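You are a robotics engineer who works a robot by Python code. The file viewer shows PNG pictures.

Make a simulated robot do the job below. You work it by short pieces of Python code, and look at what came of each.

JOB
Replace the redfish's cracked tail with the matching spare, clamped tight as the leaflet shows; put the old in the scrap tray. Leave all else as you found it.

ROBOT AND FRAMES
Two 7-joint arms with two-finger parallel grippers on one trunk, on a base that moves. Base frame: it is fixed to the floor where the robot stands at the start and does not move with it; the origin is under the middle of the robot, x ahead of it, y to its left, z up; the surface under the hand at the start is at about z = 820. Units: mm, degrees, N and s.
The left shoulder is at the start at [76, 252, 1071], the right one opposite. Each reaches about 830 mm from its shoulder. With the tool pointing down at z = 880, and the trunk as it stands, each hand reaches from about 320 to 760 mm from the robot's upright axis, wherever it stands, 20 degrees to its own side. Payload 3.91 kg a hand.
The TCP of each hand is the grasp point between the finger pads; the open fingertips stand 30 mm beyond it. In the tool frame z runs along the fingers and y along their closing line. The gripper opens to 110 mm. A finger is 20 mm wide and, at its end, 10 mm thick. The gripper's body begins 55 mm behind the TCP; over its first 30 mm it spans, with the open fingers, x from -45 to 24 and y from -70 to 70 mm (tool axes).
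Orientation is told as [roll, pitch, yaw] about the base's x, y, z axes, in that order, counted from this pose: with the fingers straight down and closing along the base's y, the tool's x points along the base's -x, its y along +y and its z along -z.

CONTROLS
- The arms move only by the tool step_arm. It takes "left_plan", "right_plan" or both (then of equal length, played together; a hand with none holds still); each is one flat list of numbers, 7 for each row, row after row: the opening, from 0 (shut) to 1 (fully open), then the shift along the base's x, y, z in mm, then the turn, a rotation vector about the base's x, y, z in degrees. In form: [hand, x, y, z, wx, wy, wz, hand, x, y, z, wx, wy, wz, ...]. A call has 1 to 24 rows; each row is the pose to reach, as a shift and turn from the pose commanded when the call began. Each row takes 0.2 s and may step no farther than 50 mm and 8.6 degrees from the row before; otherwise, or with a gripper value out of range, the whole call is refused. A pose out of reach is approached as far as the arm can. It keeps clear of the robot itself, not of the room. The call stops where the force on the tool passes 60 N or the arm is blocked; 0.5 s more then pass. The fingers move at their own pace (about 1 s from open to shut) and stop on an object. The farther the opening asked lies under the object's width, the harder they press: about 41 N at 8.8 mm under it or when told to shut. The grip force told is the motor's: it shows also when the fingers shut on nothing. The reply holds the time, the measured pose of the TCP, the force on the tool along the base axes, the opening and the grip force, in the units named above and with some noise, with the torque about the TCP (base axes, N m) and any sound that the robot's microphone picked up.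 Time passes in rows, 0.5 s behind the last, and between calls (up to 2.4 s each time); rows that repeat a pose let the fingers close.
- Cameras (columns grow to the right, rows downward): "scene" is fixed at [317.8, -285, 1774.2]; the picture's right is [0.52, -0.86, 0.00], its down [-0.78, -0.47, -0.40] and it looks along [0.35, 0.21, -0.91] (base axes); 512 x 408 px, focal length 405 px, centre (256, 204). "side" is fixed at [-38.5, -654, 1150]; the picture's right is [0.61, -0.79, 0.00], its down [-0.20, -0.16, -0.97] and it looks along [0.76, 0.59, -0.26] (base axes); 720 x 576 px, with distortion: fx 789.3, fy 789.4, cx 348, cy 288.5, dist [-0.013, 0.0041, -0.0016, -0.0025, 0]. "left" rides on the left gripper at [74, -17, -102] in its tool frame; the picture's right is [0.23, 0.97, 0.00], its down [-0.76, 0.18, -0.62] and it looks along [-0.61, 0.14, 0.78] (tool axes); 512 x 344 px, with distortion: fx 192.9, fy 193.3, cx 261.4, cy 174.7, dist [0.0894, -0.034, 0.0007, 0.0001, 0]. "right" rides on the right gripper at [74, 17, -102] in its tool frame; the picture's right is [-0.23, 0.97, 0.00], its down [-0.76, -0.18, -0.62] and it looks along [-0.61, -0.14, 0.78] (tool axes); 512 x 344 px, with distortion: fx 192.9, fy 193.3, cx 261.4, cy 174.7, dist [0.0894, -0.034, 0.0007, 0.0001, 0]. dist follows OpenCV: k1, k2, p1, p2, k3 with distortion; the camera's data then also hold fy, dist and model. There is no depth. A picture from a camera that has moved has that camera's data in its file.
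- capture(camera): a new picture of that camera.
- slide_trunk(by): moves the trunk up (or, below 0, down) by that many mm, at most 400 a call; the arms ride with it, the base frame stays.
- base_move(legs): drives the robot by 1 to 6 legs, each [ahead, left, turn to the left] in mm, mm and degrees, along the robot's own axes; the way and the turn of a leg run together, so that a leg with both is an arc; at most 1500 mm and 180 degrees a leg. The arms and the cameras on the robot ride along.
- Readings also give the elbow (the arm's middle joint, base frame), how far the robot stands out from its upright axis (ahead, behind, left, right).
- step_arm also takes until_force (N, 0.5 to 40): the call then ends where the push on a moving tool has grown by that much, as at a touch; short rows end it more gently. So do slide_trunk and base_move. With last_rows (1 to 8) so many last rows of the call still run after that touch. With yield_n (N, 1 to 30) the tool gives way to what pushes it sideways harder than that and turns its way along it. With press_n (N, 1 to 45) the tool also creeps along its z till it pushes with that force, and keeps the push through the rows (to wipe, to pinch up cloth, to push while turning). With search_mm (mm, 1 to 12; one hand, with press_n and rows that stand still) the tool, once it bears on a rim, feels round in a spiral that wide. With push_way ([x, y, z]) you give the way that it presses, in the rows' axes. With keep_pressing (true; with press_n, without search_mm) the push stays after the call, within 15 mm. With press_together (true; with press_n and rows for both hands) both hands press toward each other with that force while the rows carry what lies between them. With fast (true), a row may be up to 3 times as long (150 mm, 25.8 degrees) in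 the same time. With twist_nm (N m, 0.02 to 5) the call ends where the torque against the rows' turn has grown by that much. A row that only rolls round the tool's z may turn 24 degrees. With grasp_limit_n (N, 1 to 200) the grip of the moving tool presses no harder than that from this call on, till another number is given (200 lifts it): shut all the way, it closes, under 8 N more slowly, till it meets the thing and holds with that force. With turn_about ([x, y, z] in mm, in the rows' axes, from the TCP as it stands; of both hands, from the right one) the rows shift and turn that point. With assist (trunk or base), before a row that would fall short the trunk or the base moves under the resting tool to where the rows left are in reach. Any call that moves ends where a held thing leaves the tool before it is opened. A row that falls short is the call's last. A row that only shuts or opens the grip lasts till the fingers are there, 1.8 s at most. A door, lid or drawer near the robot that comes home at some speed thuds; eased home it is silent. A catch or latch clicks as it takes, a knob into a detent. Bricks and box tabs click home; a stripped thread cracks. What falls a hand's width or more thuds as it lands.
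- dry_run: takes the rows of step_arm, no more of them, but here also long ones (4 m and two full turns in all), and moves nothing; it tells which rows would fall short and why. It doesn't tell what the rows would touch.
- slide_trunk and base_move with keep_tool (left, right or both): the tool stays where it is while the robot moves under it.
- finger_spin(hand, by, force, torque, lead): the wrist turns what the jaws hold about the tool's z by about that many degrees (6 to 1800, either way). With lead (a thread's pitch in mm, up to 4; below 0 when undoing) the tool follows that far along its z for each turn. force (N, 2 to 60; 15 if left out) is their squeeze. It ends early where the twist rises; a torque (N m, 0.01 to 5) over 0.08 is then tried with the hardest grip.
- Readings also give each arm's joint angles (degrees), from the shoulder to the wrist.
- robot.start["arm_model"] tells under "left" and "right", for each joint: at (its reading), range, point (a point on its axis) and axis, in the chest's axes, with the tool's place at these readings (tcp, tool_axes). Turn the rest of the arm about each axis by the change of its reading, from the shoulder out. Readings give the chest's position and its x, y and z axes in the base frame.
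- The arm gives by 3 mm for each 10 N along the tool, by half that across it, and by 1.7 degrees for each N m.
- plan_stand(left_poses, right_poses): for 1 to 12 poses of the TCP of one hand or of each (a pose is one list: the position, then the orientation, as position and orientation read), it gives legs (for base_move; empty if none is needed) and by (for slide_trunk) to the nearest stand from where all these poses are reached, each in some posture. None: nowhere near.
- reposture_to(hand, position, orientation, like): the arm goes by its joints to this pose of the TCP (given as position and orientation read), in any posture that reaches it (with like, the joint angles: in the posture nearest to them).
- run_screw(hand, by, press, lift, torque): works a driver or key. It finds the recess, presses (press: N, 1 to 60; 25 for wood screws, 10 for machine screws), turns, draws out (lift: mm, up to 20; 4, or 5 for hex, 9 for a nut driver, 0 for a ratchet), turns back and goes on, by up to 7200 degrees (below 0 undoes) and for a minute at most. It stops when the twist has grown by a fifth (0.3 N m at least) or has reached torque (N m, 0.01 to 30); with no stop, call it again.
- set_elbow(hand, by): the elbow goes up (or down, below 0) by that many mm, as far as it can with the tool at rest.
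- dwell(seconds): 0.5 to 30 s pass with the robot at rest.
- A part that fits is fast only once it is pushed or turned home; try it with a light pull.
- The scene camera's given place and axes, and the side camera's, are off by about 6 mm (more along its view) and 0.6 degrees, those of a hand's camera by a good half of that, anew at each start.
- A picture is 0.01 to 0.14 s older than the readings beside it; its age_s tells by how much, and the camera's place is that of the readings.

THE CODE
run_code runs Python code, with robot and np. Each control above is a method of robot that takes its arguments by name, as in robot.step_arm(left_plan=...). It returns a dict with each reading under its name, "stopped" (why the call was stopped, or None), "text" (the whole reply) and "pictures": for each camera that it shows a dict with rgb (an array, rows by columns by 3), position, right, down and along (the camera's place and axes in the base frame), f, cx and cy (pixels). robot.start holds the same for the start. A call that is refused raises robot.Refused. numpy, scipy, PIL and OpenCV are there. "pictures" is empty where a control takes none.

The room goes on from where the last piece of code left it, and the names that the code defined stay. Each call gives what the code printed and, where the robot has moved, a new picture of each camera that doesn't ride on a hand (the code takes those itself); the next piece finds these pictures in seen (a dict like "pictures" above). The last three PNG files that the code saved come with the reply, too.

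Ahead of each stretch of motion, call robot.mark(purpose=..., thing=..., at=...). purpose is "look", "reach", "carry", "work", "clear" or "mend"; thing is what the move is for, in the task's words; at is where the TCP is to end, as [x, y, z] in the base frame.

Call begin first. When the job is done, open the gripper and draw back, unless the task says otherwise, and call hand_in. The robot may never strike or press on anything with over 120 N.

Request:
begin()

```text
The code runs in /workdir/runs/start0.
time: 0.0
left_position: [499.2, -4.8, 1044.7]
left_orientation: [0.0, 0.0, 0.1]
left_contact_force: [0.7, 0.4, 0.0]
left_moment: [0.03, -0.01, 0.01]
left_gripper_width: 110.0
left_grip_force: 0.1
left_joint angles: [135.0, 9.0, -79.2, 82.3, -78.4, 104.3, -103.9]
left_elbow: [398.9, 276.0, 1153.2]
right_position: [323.7, -379.3, 1122.2]
right_orientation: [0.0, 0.0, -0.1]
right_contact_force: [-0.2, 0.0, -0.1]
right_moment: [0.01, 0.01, 0.0]
right_gripper_width: 110.3
right_grip_force: 0.0
right_joint angles: [38.7, 113.8, 26.9, 120.9, -51.0, 103.9, -139.8]
right_elbow: [82.7, -550.4, 1219.9]
trunk travel left (down, up): [-335.0, 180.0]
robot x, y, heading: [-1.1, 1.6, -0.0]
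stands out: [544.0, 310.0, 342.0, 630.0]
chest position: [58.9, -0.4, 1081.9]
chest axes: [[0.8508, 0.0, -0.5254], [0.0, 1.0, 0.0], [0.5254, 0.0, 0.8508]]
at 0 s; pictures: scene, side
```

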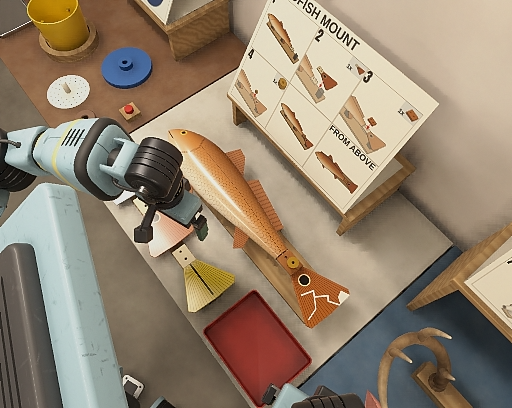

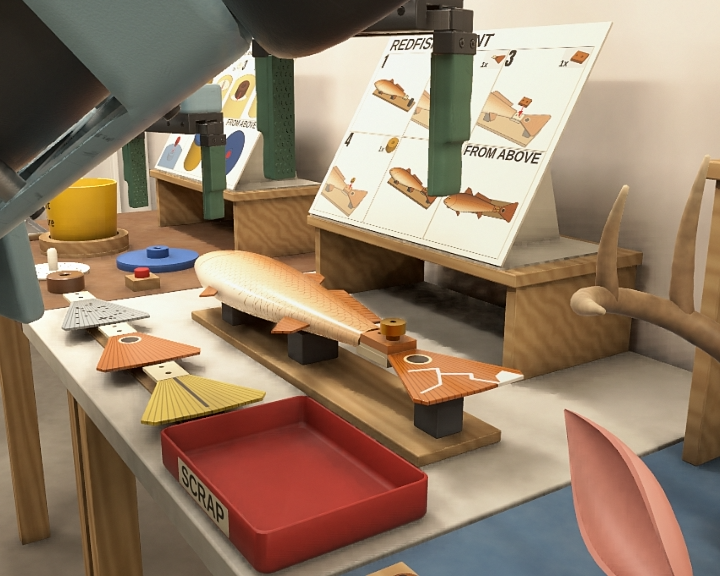

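```python
from PIL import Image
import cv2
print(robot.start.keys())
P={}
for c in ['scene','side','left','right']:
    r=robot.capture(camera=c)
    P[c]=r['pictures'][c]
    print(c,{k:v for k,v in P[c].items() if k!='rgb'})
def save(p,name,box=None,s=2):
    im=Image.fromarray(p['rgb'] if isinstance(p,dict) else p)
    if box: im=im.crop(box)
    im=im.resize((int(im.width*s),int(im.height*s)),Image.LANCZOS)
    im.save(name)
save(P['scene'],'a.png',(220,0,450,230),5)
save(P['left'],'b.png',None,2.5)
save(P['right'],'c.png',None,2.5)
```

```text
dict_keys(['stopped', 'text', 'time', 'left_position', 'left_orientation', 'left_contact_force', 'left_moment', 'left_gripper_width', 'left_grip_force', 'left_joint angles', 'left_elbow', 'right_position', 'right_orientation', 'right_contact_force', 'right_moment', 'right_gripper_width', 'right_grip_force', 'right_joint angles', 'right_elbow', 'trunk travel left (down, up)', 'robot x, y, heading', 'stands out', 'chest position', 'chest axes', 'pictures', 'arm_model'])
scene {'position': array([ 317.8, -285. , 1774.2]), 'right': array([ 0.5178, -0.8555,  0.    ]), 'down': array([-0.7823, -0.4735, -0.4048]), 'along': array([ 0.3463,  0.2096, -0.9144]), 'f': 405.2, 'cx': 256.0, 'cy': 204.0, 'age_s': 0.072}
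side {'position': array([ -38.5, -654. , 1150. ]), 'right': array([ 0.6121, -0.7908,  0.    ]), 'down': array([-0.2026, -0.1568, -0.9666]), 'along': array([ 0.7644,  0.5917, -0.2562]), 'f': 789.3, 'cx': 348.0, 'cy': 288.5, 'fy': 789.4, 'dist': array([-0.013 ,  0.0041, -0.0016, -0.0025,  0.    ]), 'model': 'radial', 'age_s': 0.06}
left {'position': array([ 425.4,  -23.7, 1147.8]), 'right': array([-2.293e-01,  9.733e-01,  4.000e-04]), 'down': array([0.762 , 0.1792, 0.6223]), 'along': array([ 0.6056,  0.143 , -0.7828]), 'f': 192.9, 'cx': 261.4, 'cy': 174.7, 'fy': 193.3, 'dist': array([ 0.0894, -0.034 ,  0.0007,  0.0001,  0.    ]), 'model': 'radial', 'age_s': 0.033}
right {'position': array([ 250.4, -362.6, 1222.6]), 'right': array([ 2.274e-01,  9.738e-01, -2.000e-04]), 'down': array([ 0.7612, -0.1776,  0.6236]), 'along': array([ 0.6073, -0.142 , -0.7817]), 'f': 192.9, 'cx': 261.4, 'cy': 174.7, 'fy': 193.3, 'dist': array([ 0.0894, -0.034 ,  0.0007,  0.0001,  0.    ]), 'model': 'radial', 'age_s': 0.04}
at 0 s; pictures: a.png, b.png, c.png
```

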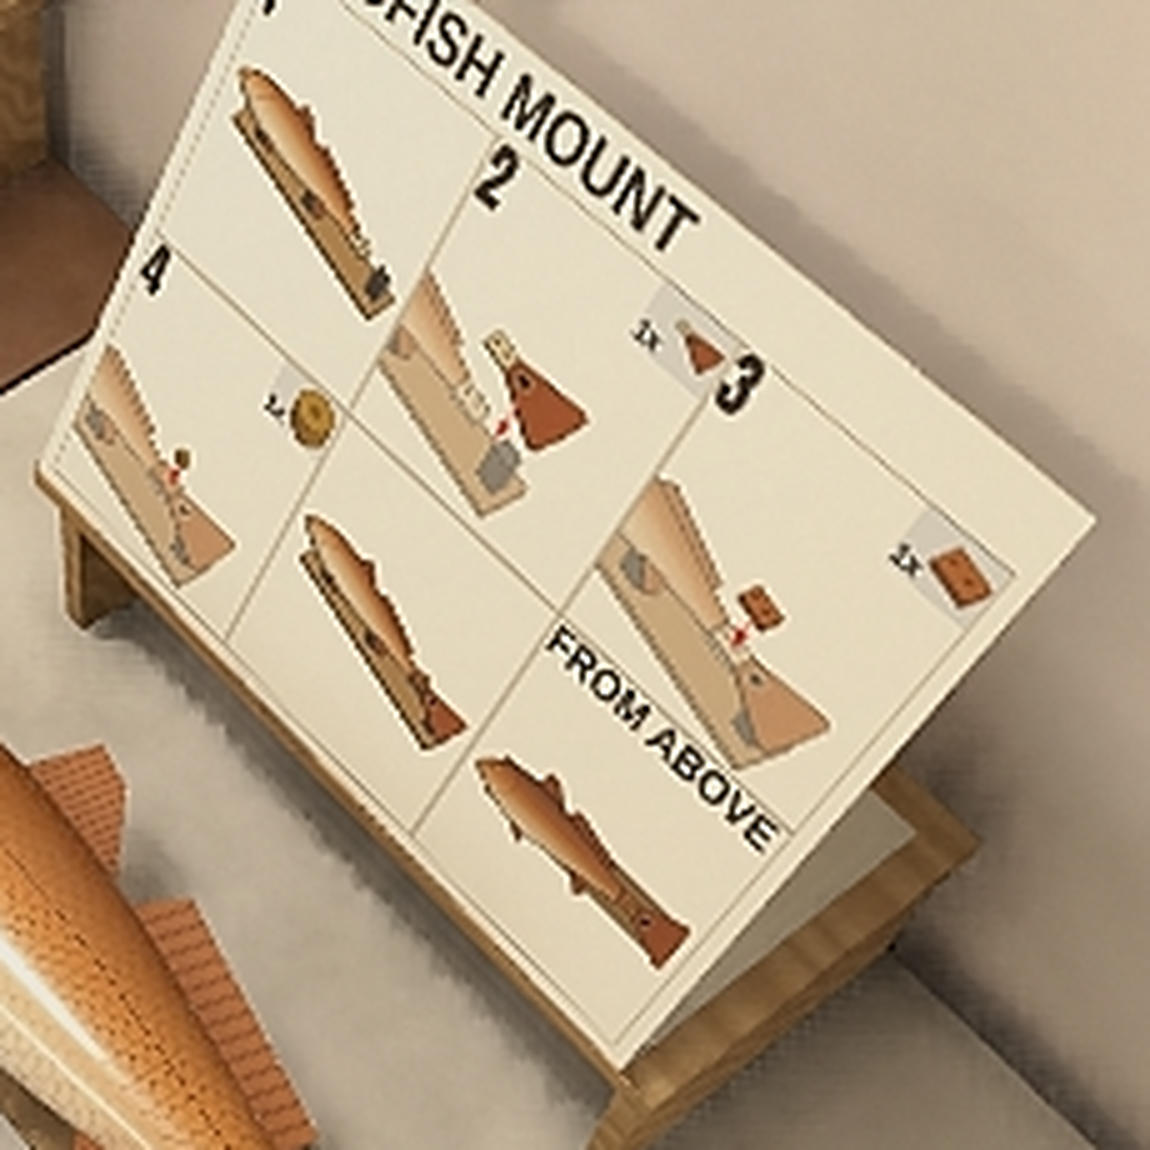

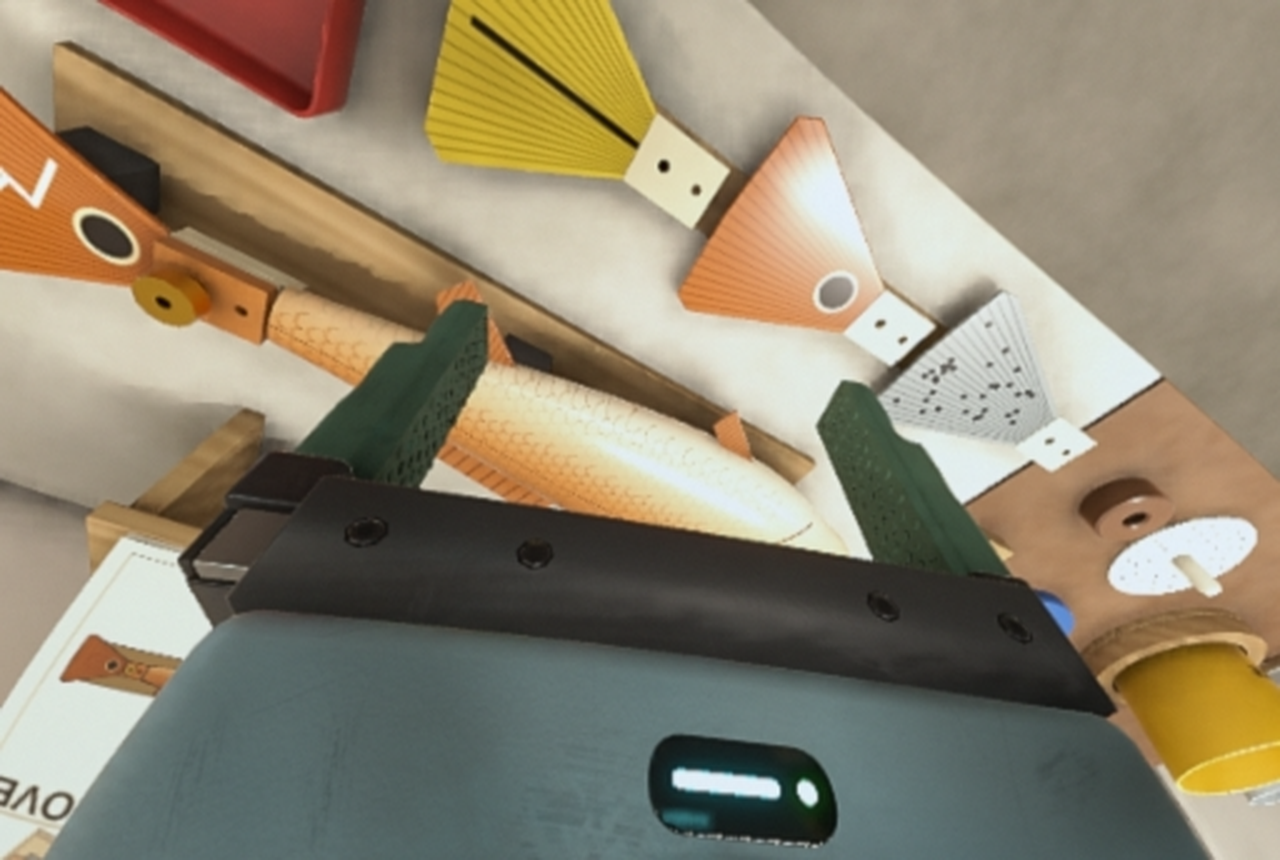

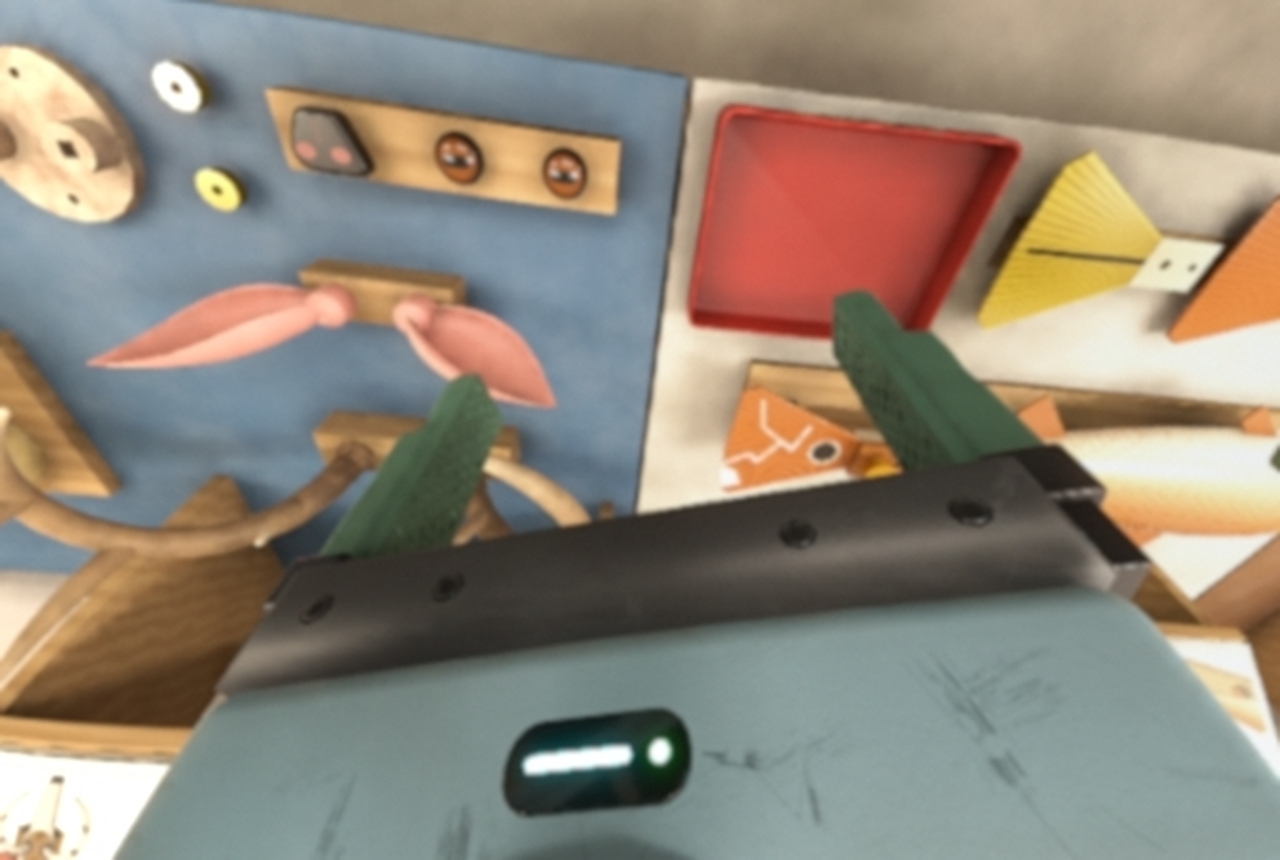

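```python
def avg(cam,n=8):
    ps=[robot.capture(camera=cam)['pictures'][cam] for i in range(n)]
    p=dict(ps[-1]); p['rgb']=np.clip(np.mean([q['rgb'].astype(float) for q in ps],0)+.5,0,255).astype(np.uint8)
    for k in ['position','right','down','along']:
        p[k]=np.mean([q[k] for q in ps],0)
    return p
for c in P: P[c]=avg(c)
P0=dict(P)
save(P['side'],'a.png',(300,20,620,270),4)
save(P['side'],'b.png',(330,290,530,450),6)
save(P['side'],'c.png',(40,270,290,440),5)
```

```text
at 0 s; pictures: a.png, b.png, c.png
```

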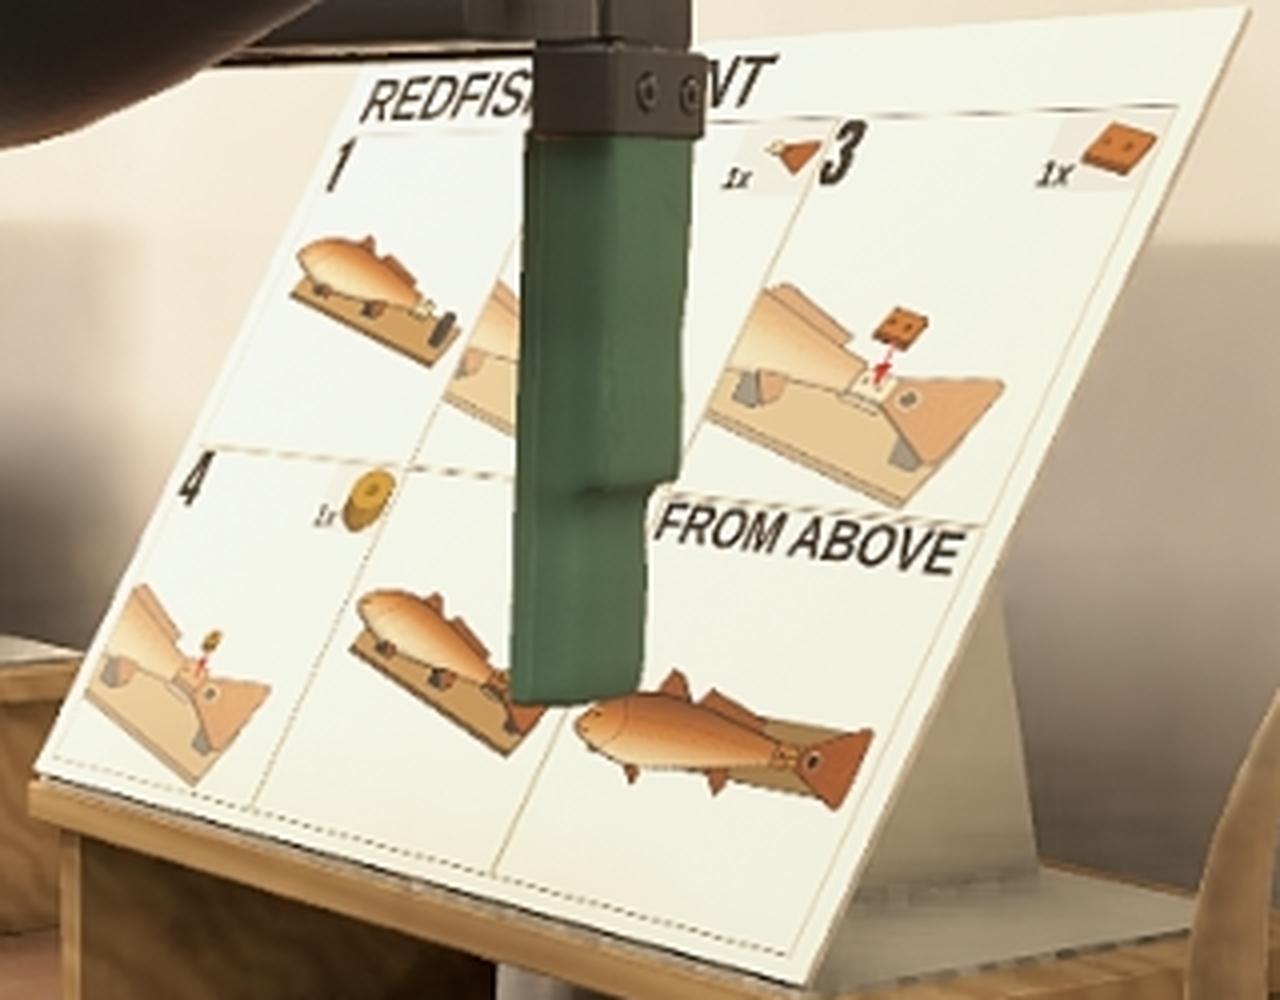

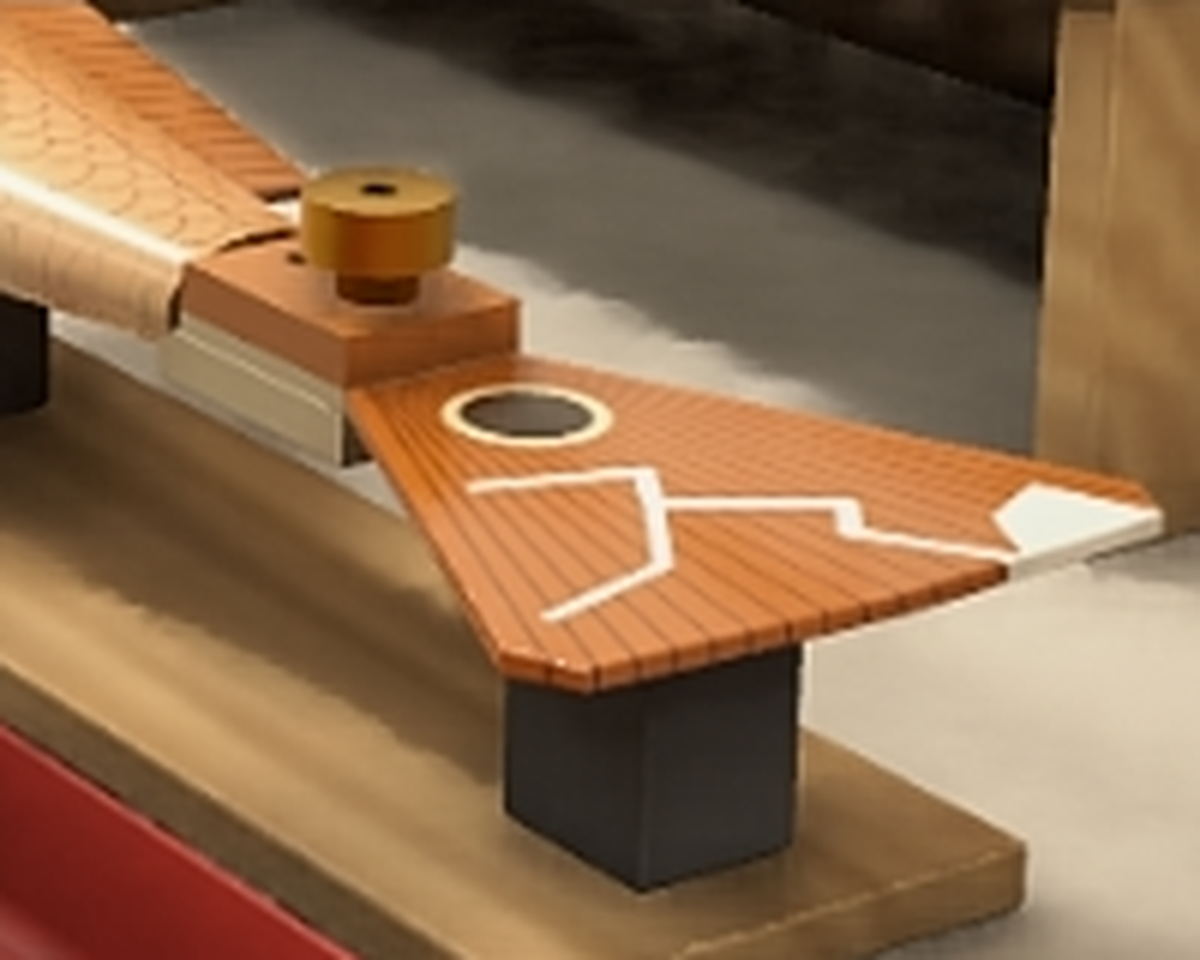

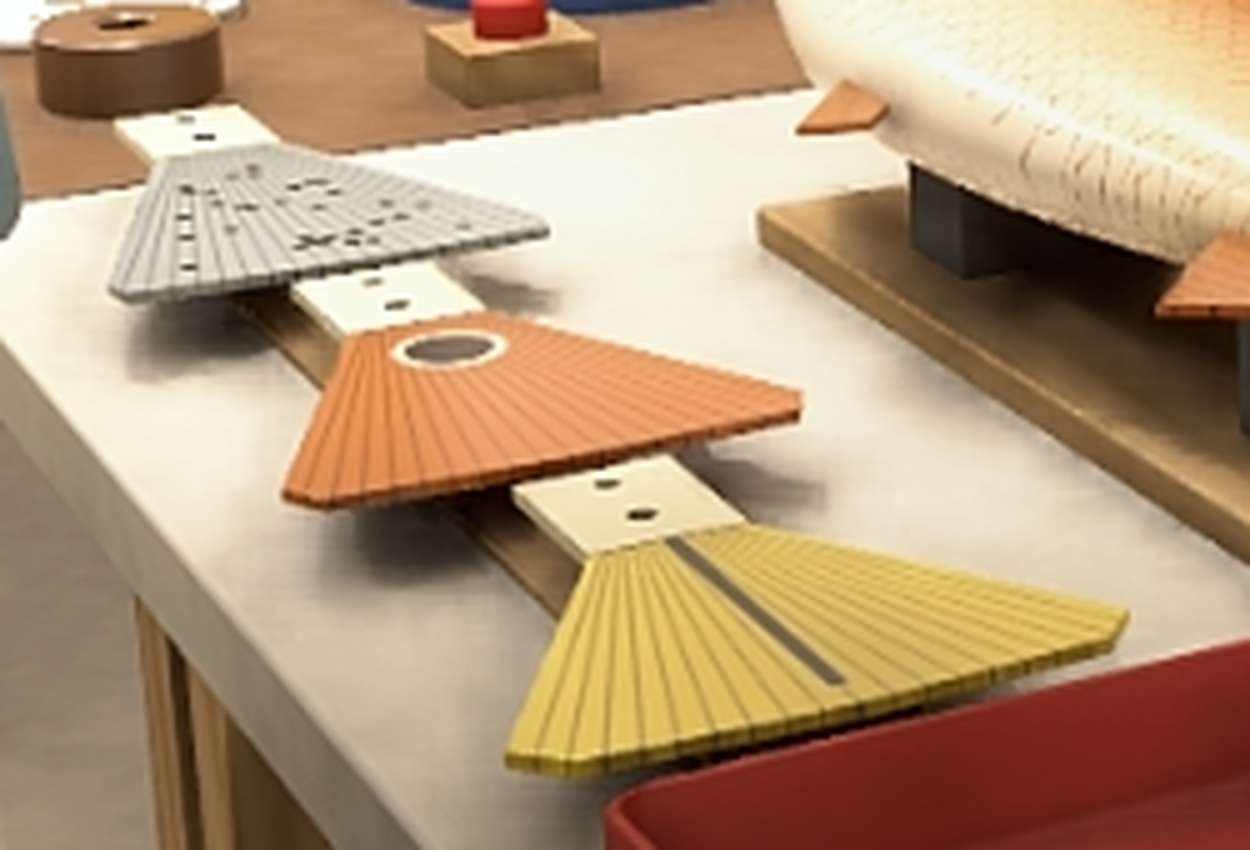

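```python
def Kd(p):
    K=np.array([[p['f'],0,p['cx']],[0,p.get('fy',p['f']),p['cy']],[0,0,1.]])
    return K,np.array(p.get('dist',np.zeros(5)),float)
def Rc(p):
    R=np.array([p['right'],p['down'],p['along']],float)
    U,S,V=np.linalg.svd(R); return U@V
def ray(p,u,v):
    K,d=Kd(p)
    q=cv2.undistortPointsIter(np.array([[[u,v]]],float),K,d,None,None,(3,100,1e-9))[0,0]
    r=Rc(p).T@np.array([q[0],q[1],1]); return np.array(p['position'],float),r/np.linalg.norm(r)
def proj(p,X):
    K,d=Kd(p); X=np.atleast_2d(np.array(X,float))
    Y=(X-p['position'])@Rc(p).T
    return cv2.projectPoints(Y,np.zeros(3),np.zeros(3),K,d)[0][:,0]
def onz(p,u,v,z):
    o,r=ray(p,u,v); return o+r*(z-o[2])/r[2]
def tri(obs):
    A=np.zeros((3,3));b=np.zeros(3);L=[]
    for p,u,v in obs:
        o,r=ray(p,u,v);M=np.eye(3)-np.outer(r,r);A+=M;b+=M@o;L.append((o,M))
    X=np.linalg.solve(A,b)
    return X.round(1),[round(float(np.linalg.norm(M@(X-o))),1) for o,M in L]
np.set_printoptions(suppress=True,precision=2,linewidth=150)
save(P['left'],'a.png',(0,0,160,160),7)
save(P['left'],'b.png',(240,30,450,200),6)
save(P['scene'],'c.png',(140,190,370,408),5)
```

```text
at 0 s; pictures: a.png, b.png, c.png
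```

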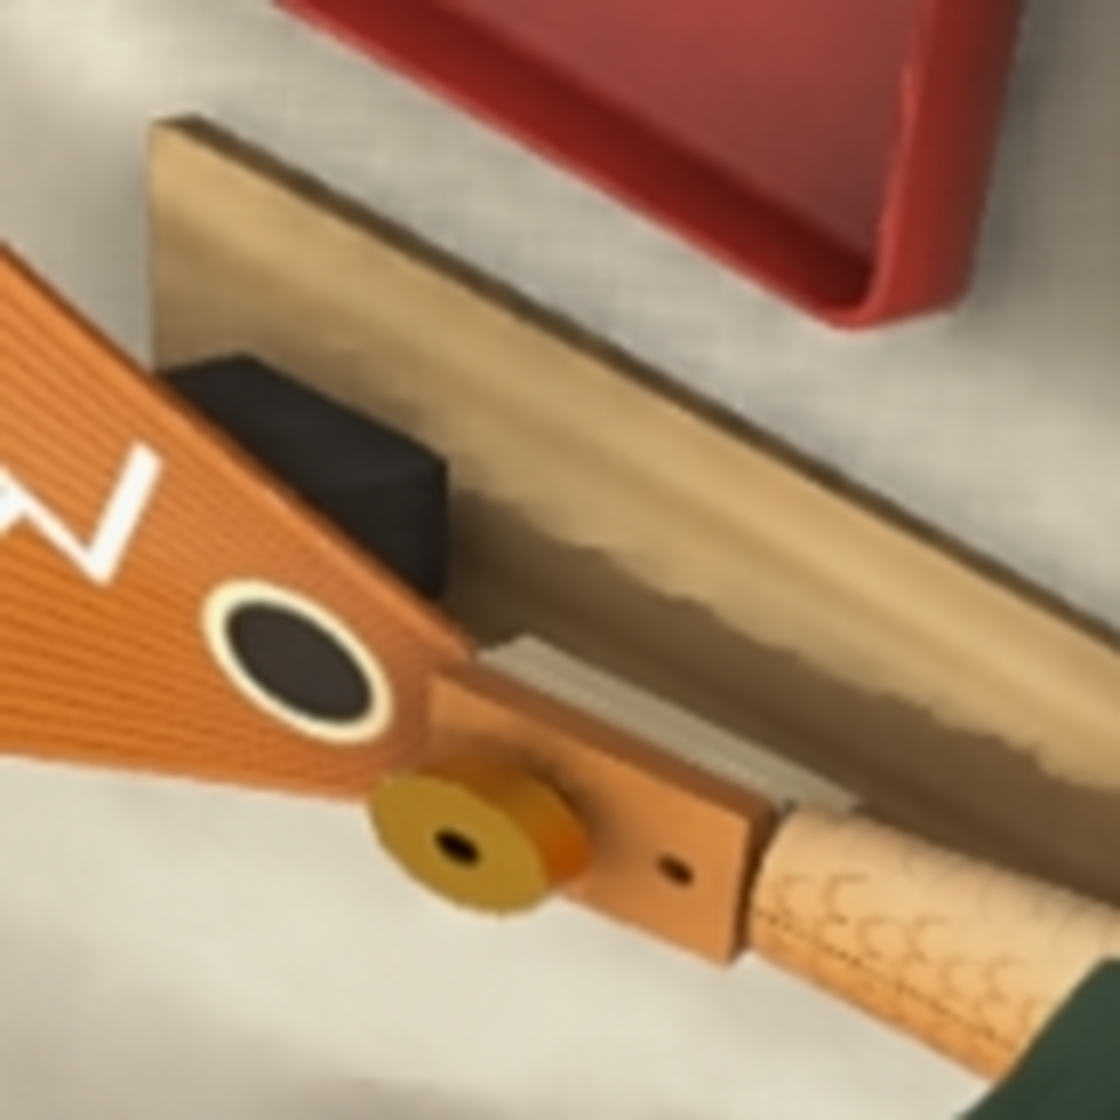

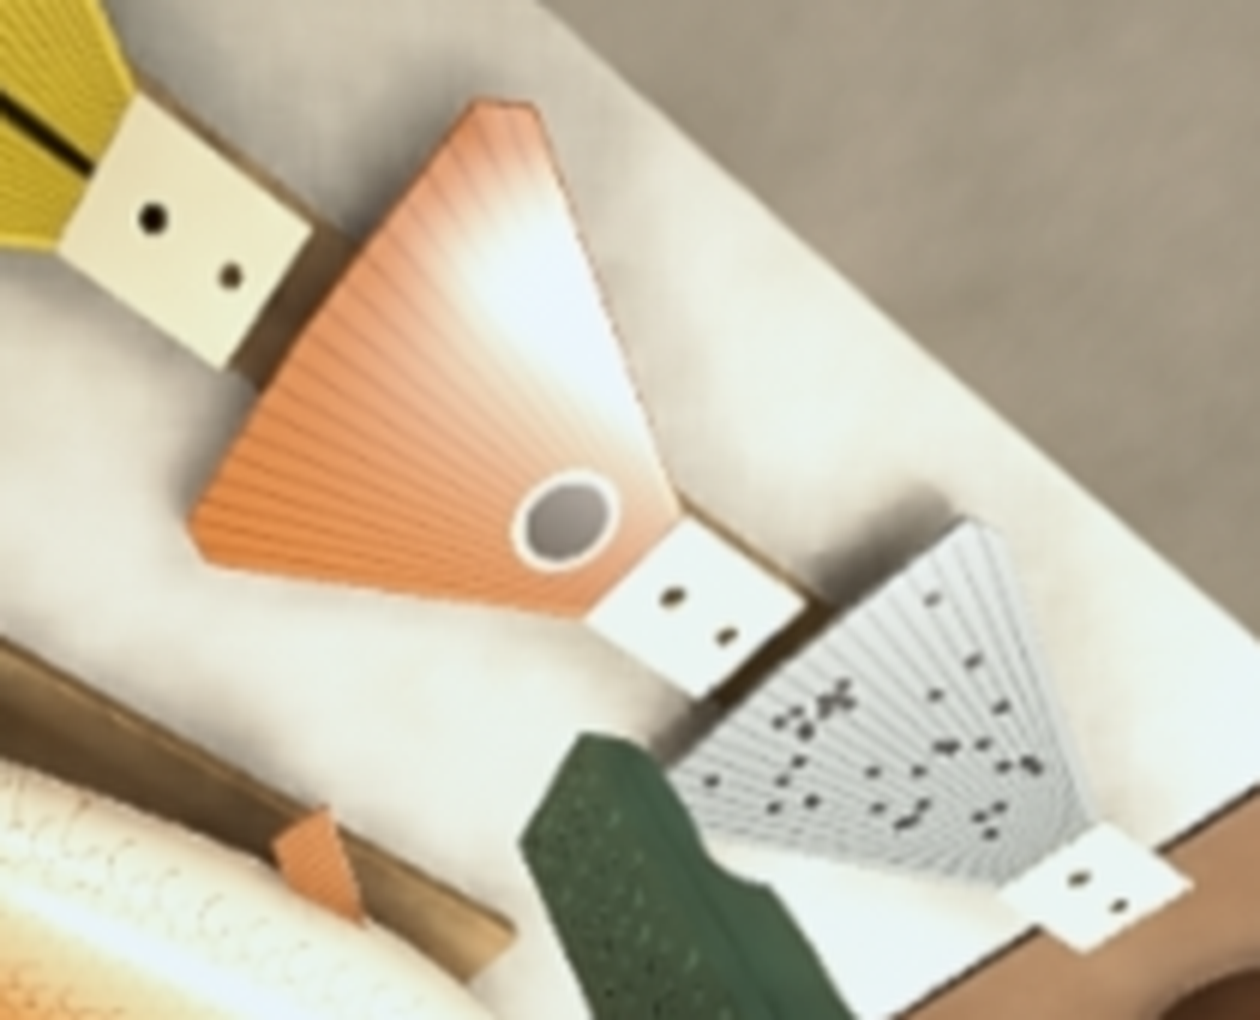

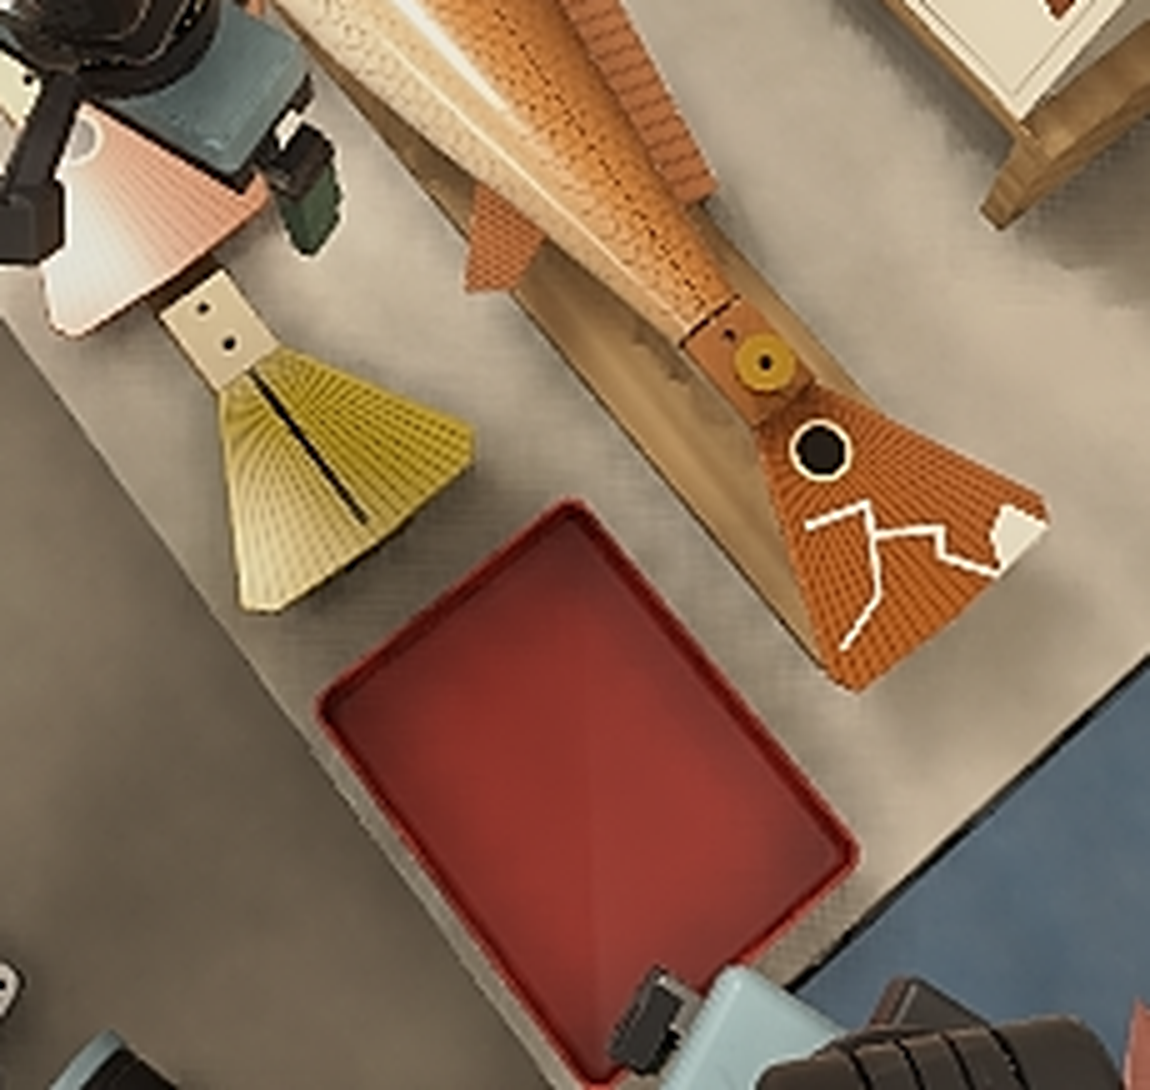

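```python
save(P['right'],'a.png',(260,20,512,220),5)
save(P['side'],'b.png',(140,370,520,576),3.4)
save(P['left'],'c.png',(110,0,310,120),6)
```

```text
at 0 s; pictures: a.png, b.png, c.png
```

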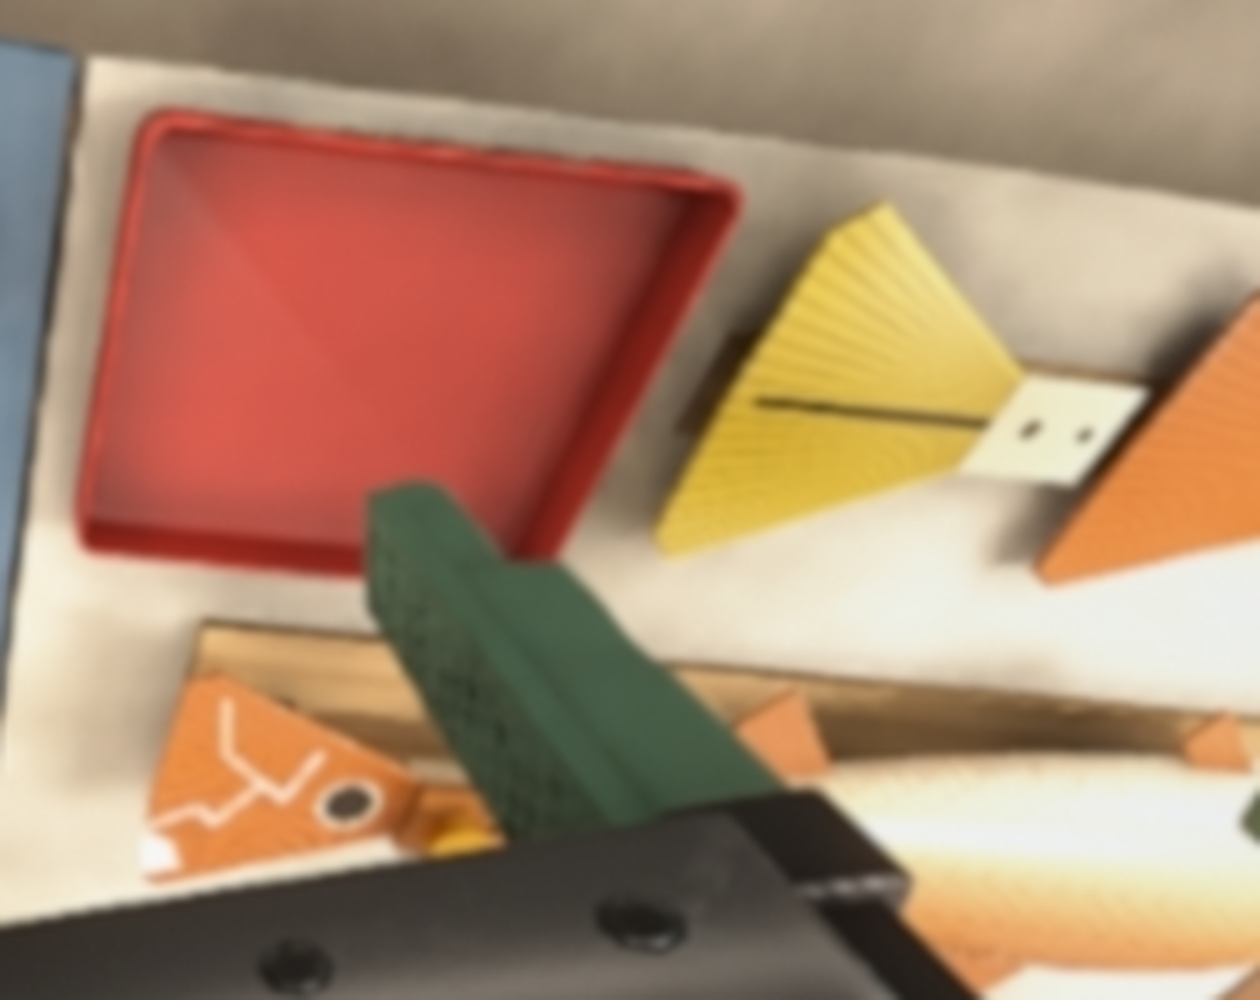

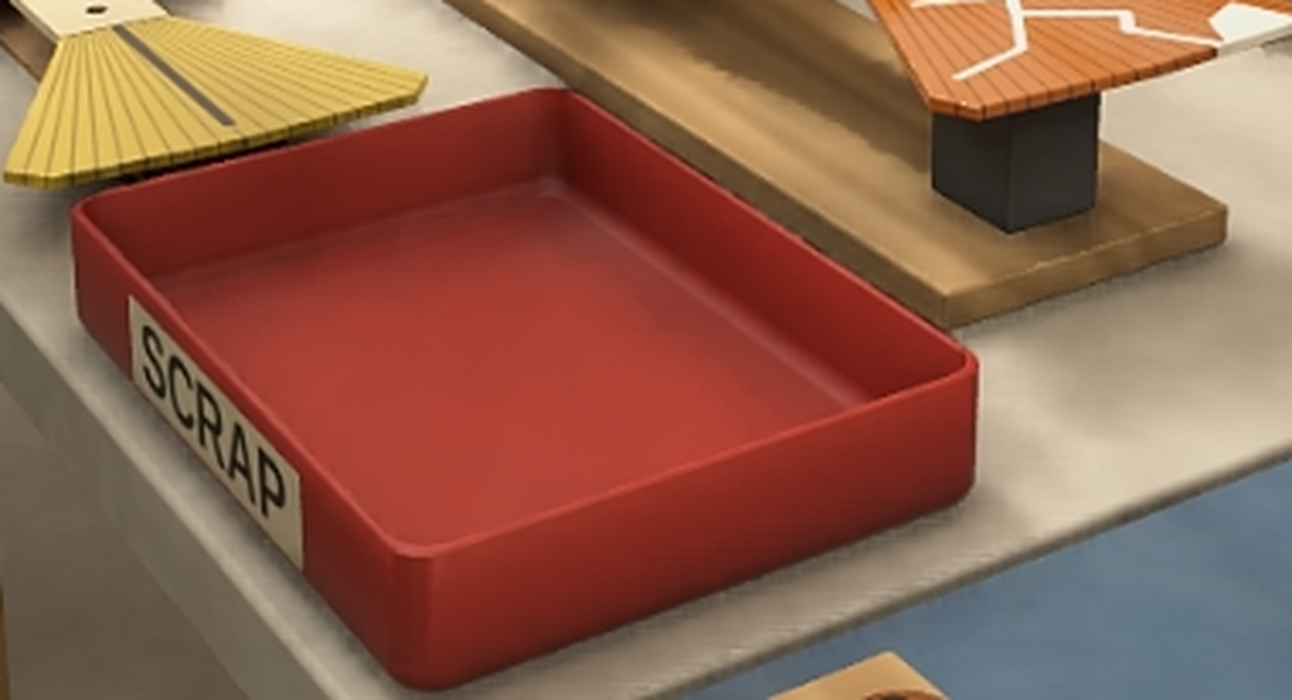

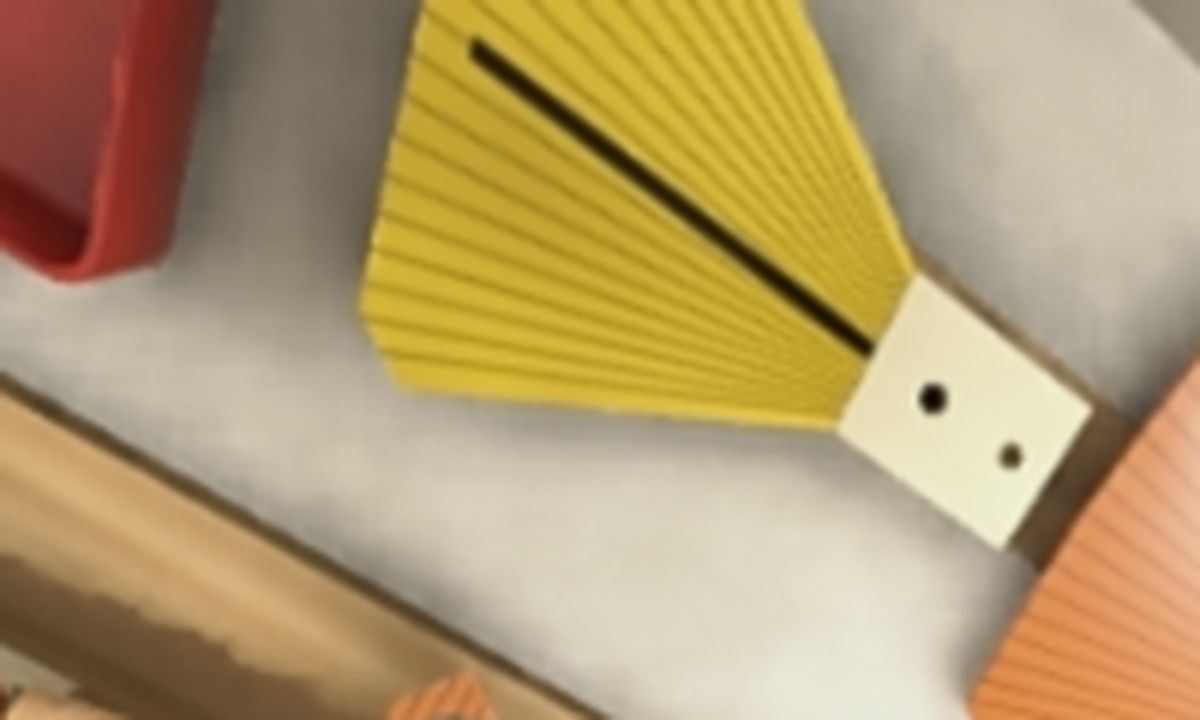

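```python
from scipy.optimize import least_squares
from scipy.spatial.transform import Rotation as Rot
V={'scene0':('scene',P0['scene']),'side0':('side',P0['side']),'L0':('left',P0['left']),'R0':('right',P0['right'])}
OBS=[]
def add(view,org,s,d,sig=0.4):
    for k,(X,Y) in d.items(): OBS.append((view,k,org[0]+X/s-.5,org[1]+Y/s-.5,sig))
add('side0',(330,290),6,dict(nut=(377,189),ph=(296,259),ospot=(527,414),pA=(346,338),pB=(187,264),pD=(520,299),cr1=(469,488),cr2=(545,618),blk=(505,810)))
add('side0',(40,270),5,dict(y1=(641,514),y2=(607,484),n1=(397,304),n2=(374,282),g1=(205,137),g2=(186,120),nspot=(449,349),yline=(838,683),yA=(588,559),yB=(513,486),yD=(750,521),nA=(346,336),nB=(292,285),nD=(487,309),brd2=(758,211)))
add('side0',(140,370),3.4,dict(brd1=(946,293)))
add('L0',(0,0),7,dict(nut=(457,847),ph=(675,870),ospot=(298,662),pA=(433,673),pB=(750,821),pC=(728,965),cr1=(150,450),brd1=(152,124),blk=(445,460)))
add('L0',(240,30),6,dict(y1=(153,218),y2=(231,276),n1=(672,597),n2=(727,636),g1=(1079,879),g2=(1119,906),nspot=(566,520),yA=(137,92),yB=(313,229),yC=(221,371),yD=(57,249),nA=(686,516),nB=(808,604),nC=(699,698),nD=(584,621),brd2=(515,935)))
add('L0',(110,0),6,dict(yline=(473,46)))
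add('scene0',(140,190),5,dict(nut=(765,362),ph=(730,335),ospot=(820,450),y1=(229,344),y2=(203,308),cr1=(806,527),cr2=(842,649),yline=(366,523),yA=(218,393),yB=(160,315),yC=(223,268),yD=(281,346),n1=(28,79)))
add('R0',(260,20),5,dict(y1=(1031,430),y2=(1085,435),ospot=(348,804),cr1=(321,752),cr2=(226,699),yline=(755,401),yA=(1026,375),yB=(1147,388),yC=(1074,484),yD=(957,471),brd1=(203,626)),0.6)
def corr(p,c):
    q=dict(p); R=Rc(p); R2=Rot.from_rotvec(np.radians(c[3:6])).as_matrix()@R
    q['position']=np.array(p['position'])+R.T@c[:3]; q['right'],q['down'],q['along']=R2; return q
CAMS=['scene','side','left','right']
def BA(extra=None,verbose=True):
    global CC,PT
    from collections import Counter
    cnt=Counter(o[1] for o in OBS); names=[k for k in cnt if cnt[k]>1]
    X0=[tri([(V[o[0]][1],o[2],o[3]) for o in OBS if o[1]==k])[0] for k in names]
    def f(x):
        C={c:x[6*i:6*i+6] for i,c in enumerate(CAMS)}; X=dict(zip(names,x[24:].reshape(-1,3)));r=[]
        for v,(c,p) in V.items():
            ob=[o for o in OBS if o[0]==v and o[1] in X]
            if not ob: continue
            uv=proj(corr(p,C[c]),[X[o[1]] for o in ob])
            r+=list(((uv-np.array([o[2:4] for o in ob]))/np.array([o[4] for o in ob])[:,None]).ravel())
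        for c in CAMS:
            s=np.array([4,4,6,.4,.4,.4])*(1 if c in('scene','side') else .55); r+=list(C[c]/s)
        if extra: r+=list(extra(X,C))
        return np.array(r)
    s=least_squares(f,np.r_[np.zeros(24),np.ravel(X0)],loss='soft_l1',f_scale=1.5)
    CC={c:s.x[6*i:6*i+6] for i,c in enumerate(CAMS)}; PT=dict(zip(names,s.x[24:].reshape(-1,3)))
    if verbose:
        print('cost',s.cost)
        for c in CC: print(c,CC[c])
        for k in PT: print(k,PT[k],[(o[0],round(float(np.linalg.norm(proj(corr(V[o[0]][1],CC[V[o[0]][0]]),PT[k])[0]-o[2:4])),1)) for o in OBS if o[1]==k])
def ex(X,C):
    zs=np.array([X[k][2] for k in ['y1','y2','n1','n2','g1','g2','yA','yB','yC','yD','nA','nB','nD']]); return (zs-zs.mean())/.3
BA(ex)
```

```text
cost 15.010659608116452
scene [ 2.66 -1.46  4.4  -0.18 -0.48  0.52]
side [ 1.66  2.24 -9.1   0.21  0.09 -0.05]
left [-0.69 -0.71 -0.55 -0.13  0.23 -0.11]
right [ 2.71  0.3  -2.44 -0.   -0.24 -0.02]
nut [ 577.13 -234.09  914.03] [('side0', 0.1), ('L0', 0.1), ('scene0', 0.0)]
ph [ 584.23 -213.09  895.91] [('side0', 0.5), ('L0', 0.4), ('scene0', 0.4)]
ospot [ 563.28 -273.24  886.84] [('side0', 0.2), ('L0', 0.1), ('scene0', 0.2), ('R0', 0.1)]
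pA [ 555.36 -243.19  895.6 ] [('side0', 0.1), ('L0', 0.1)]
pB [ 571.65 -198.51  895.01] [('side0', 0.1), ('L0', 0.1)]
cr1 [ 530.62 -283.87  886.56] [('side0', 0.1), ('L0', 0.1), ('scene0', 0.2), ('R0', 0.0)]
cr2 [ 493.09 -321.98  887.07] [('side0', 0.1), ('scene0', 0.1), ('R0', 0.2)]
blk [ 543.39 -283.78  827.87] [('side0', 0.0), ('L0', 0.0)]
y1 [474.26  -8.2  837.23] [('side0', 0.3), ('L0', 0.2), ('scene0', 0.2), ('R0', 0.3)]
y2 [481.81  12.71 837.19] [('side0', 0.2), ('L0', 0.1), ('scene0', 0.1), ('R0', 0.1)]
n1 [533.18 157.51 837.19] [('side0', 0.3), ('L0', 0.3), ('scene0', 0.1)]
n2 [541.1  178.36 837.15] [('side0', 0.1), ('L0', 0.1)]
g1 [596.7  334.96 837.14] [('side0', 0.1), ('L0', 0.1)]
g2 [603.95 355.38 837.16] [('side0', 0.2), ('L0', 0.2)]
nspot [518.92 117.9  837.4 ] [('side0', 0.0), ('L0', 0.0)]
yline [ 437.78 -110.86  837.39] [('side0', 0.0), ('L0', 0.1), ('scene0', 0.1), ('R0', 0.3)]
yA [452.03 -17.49 836.9 ] [('side0', 0.6), ('L0', 0.3), ('scene0', 0.1), ('R0', 0.1)]
yB [468.23  28.5  837.15] [('side0', 0.1), ('L0', 0.1), ('scene0', 0.1), ('R0', 0.5)]
yD [486.05 -29.5  837.15] [('side0', 0.3), ('L0', 0.5), ('scene0', 0.1), ('R0', 0.2)]
nA [511.1  148.56 837.02] [('side0', 0.4), ('L0', 0.2)]
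nB [527.4  194.45 837.06] [('side0', 0.3), ('L0', 0.2)]
nD [545.11 136.8  837.14] [('side0', 0.1), ('L0', 0.1)]
brd2 [668.85 175.74 826.7 ] [('side0', 0.2), ('L0', 0.2)]
brd1 [ 494.1  -320.48  826.27] [('side0', 0.1), ('L0', 0.1), ('R0', 0.6)]
yC [502.75  16.3  837.15] [('L0', 0.2), ('scene0', 0.2), ('R0', 0.2)]
at 0 s; pictures: none, as the robot has not moved
```

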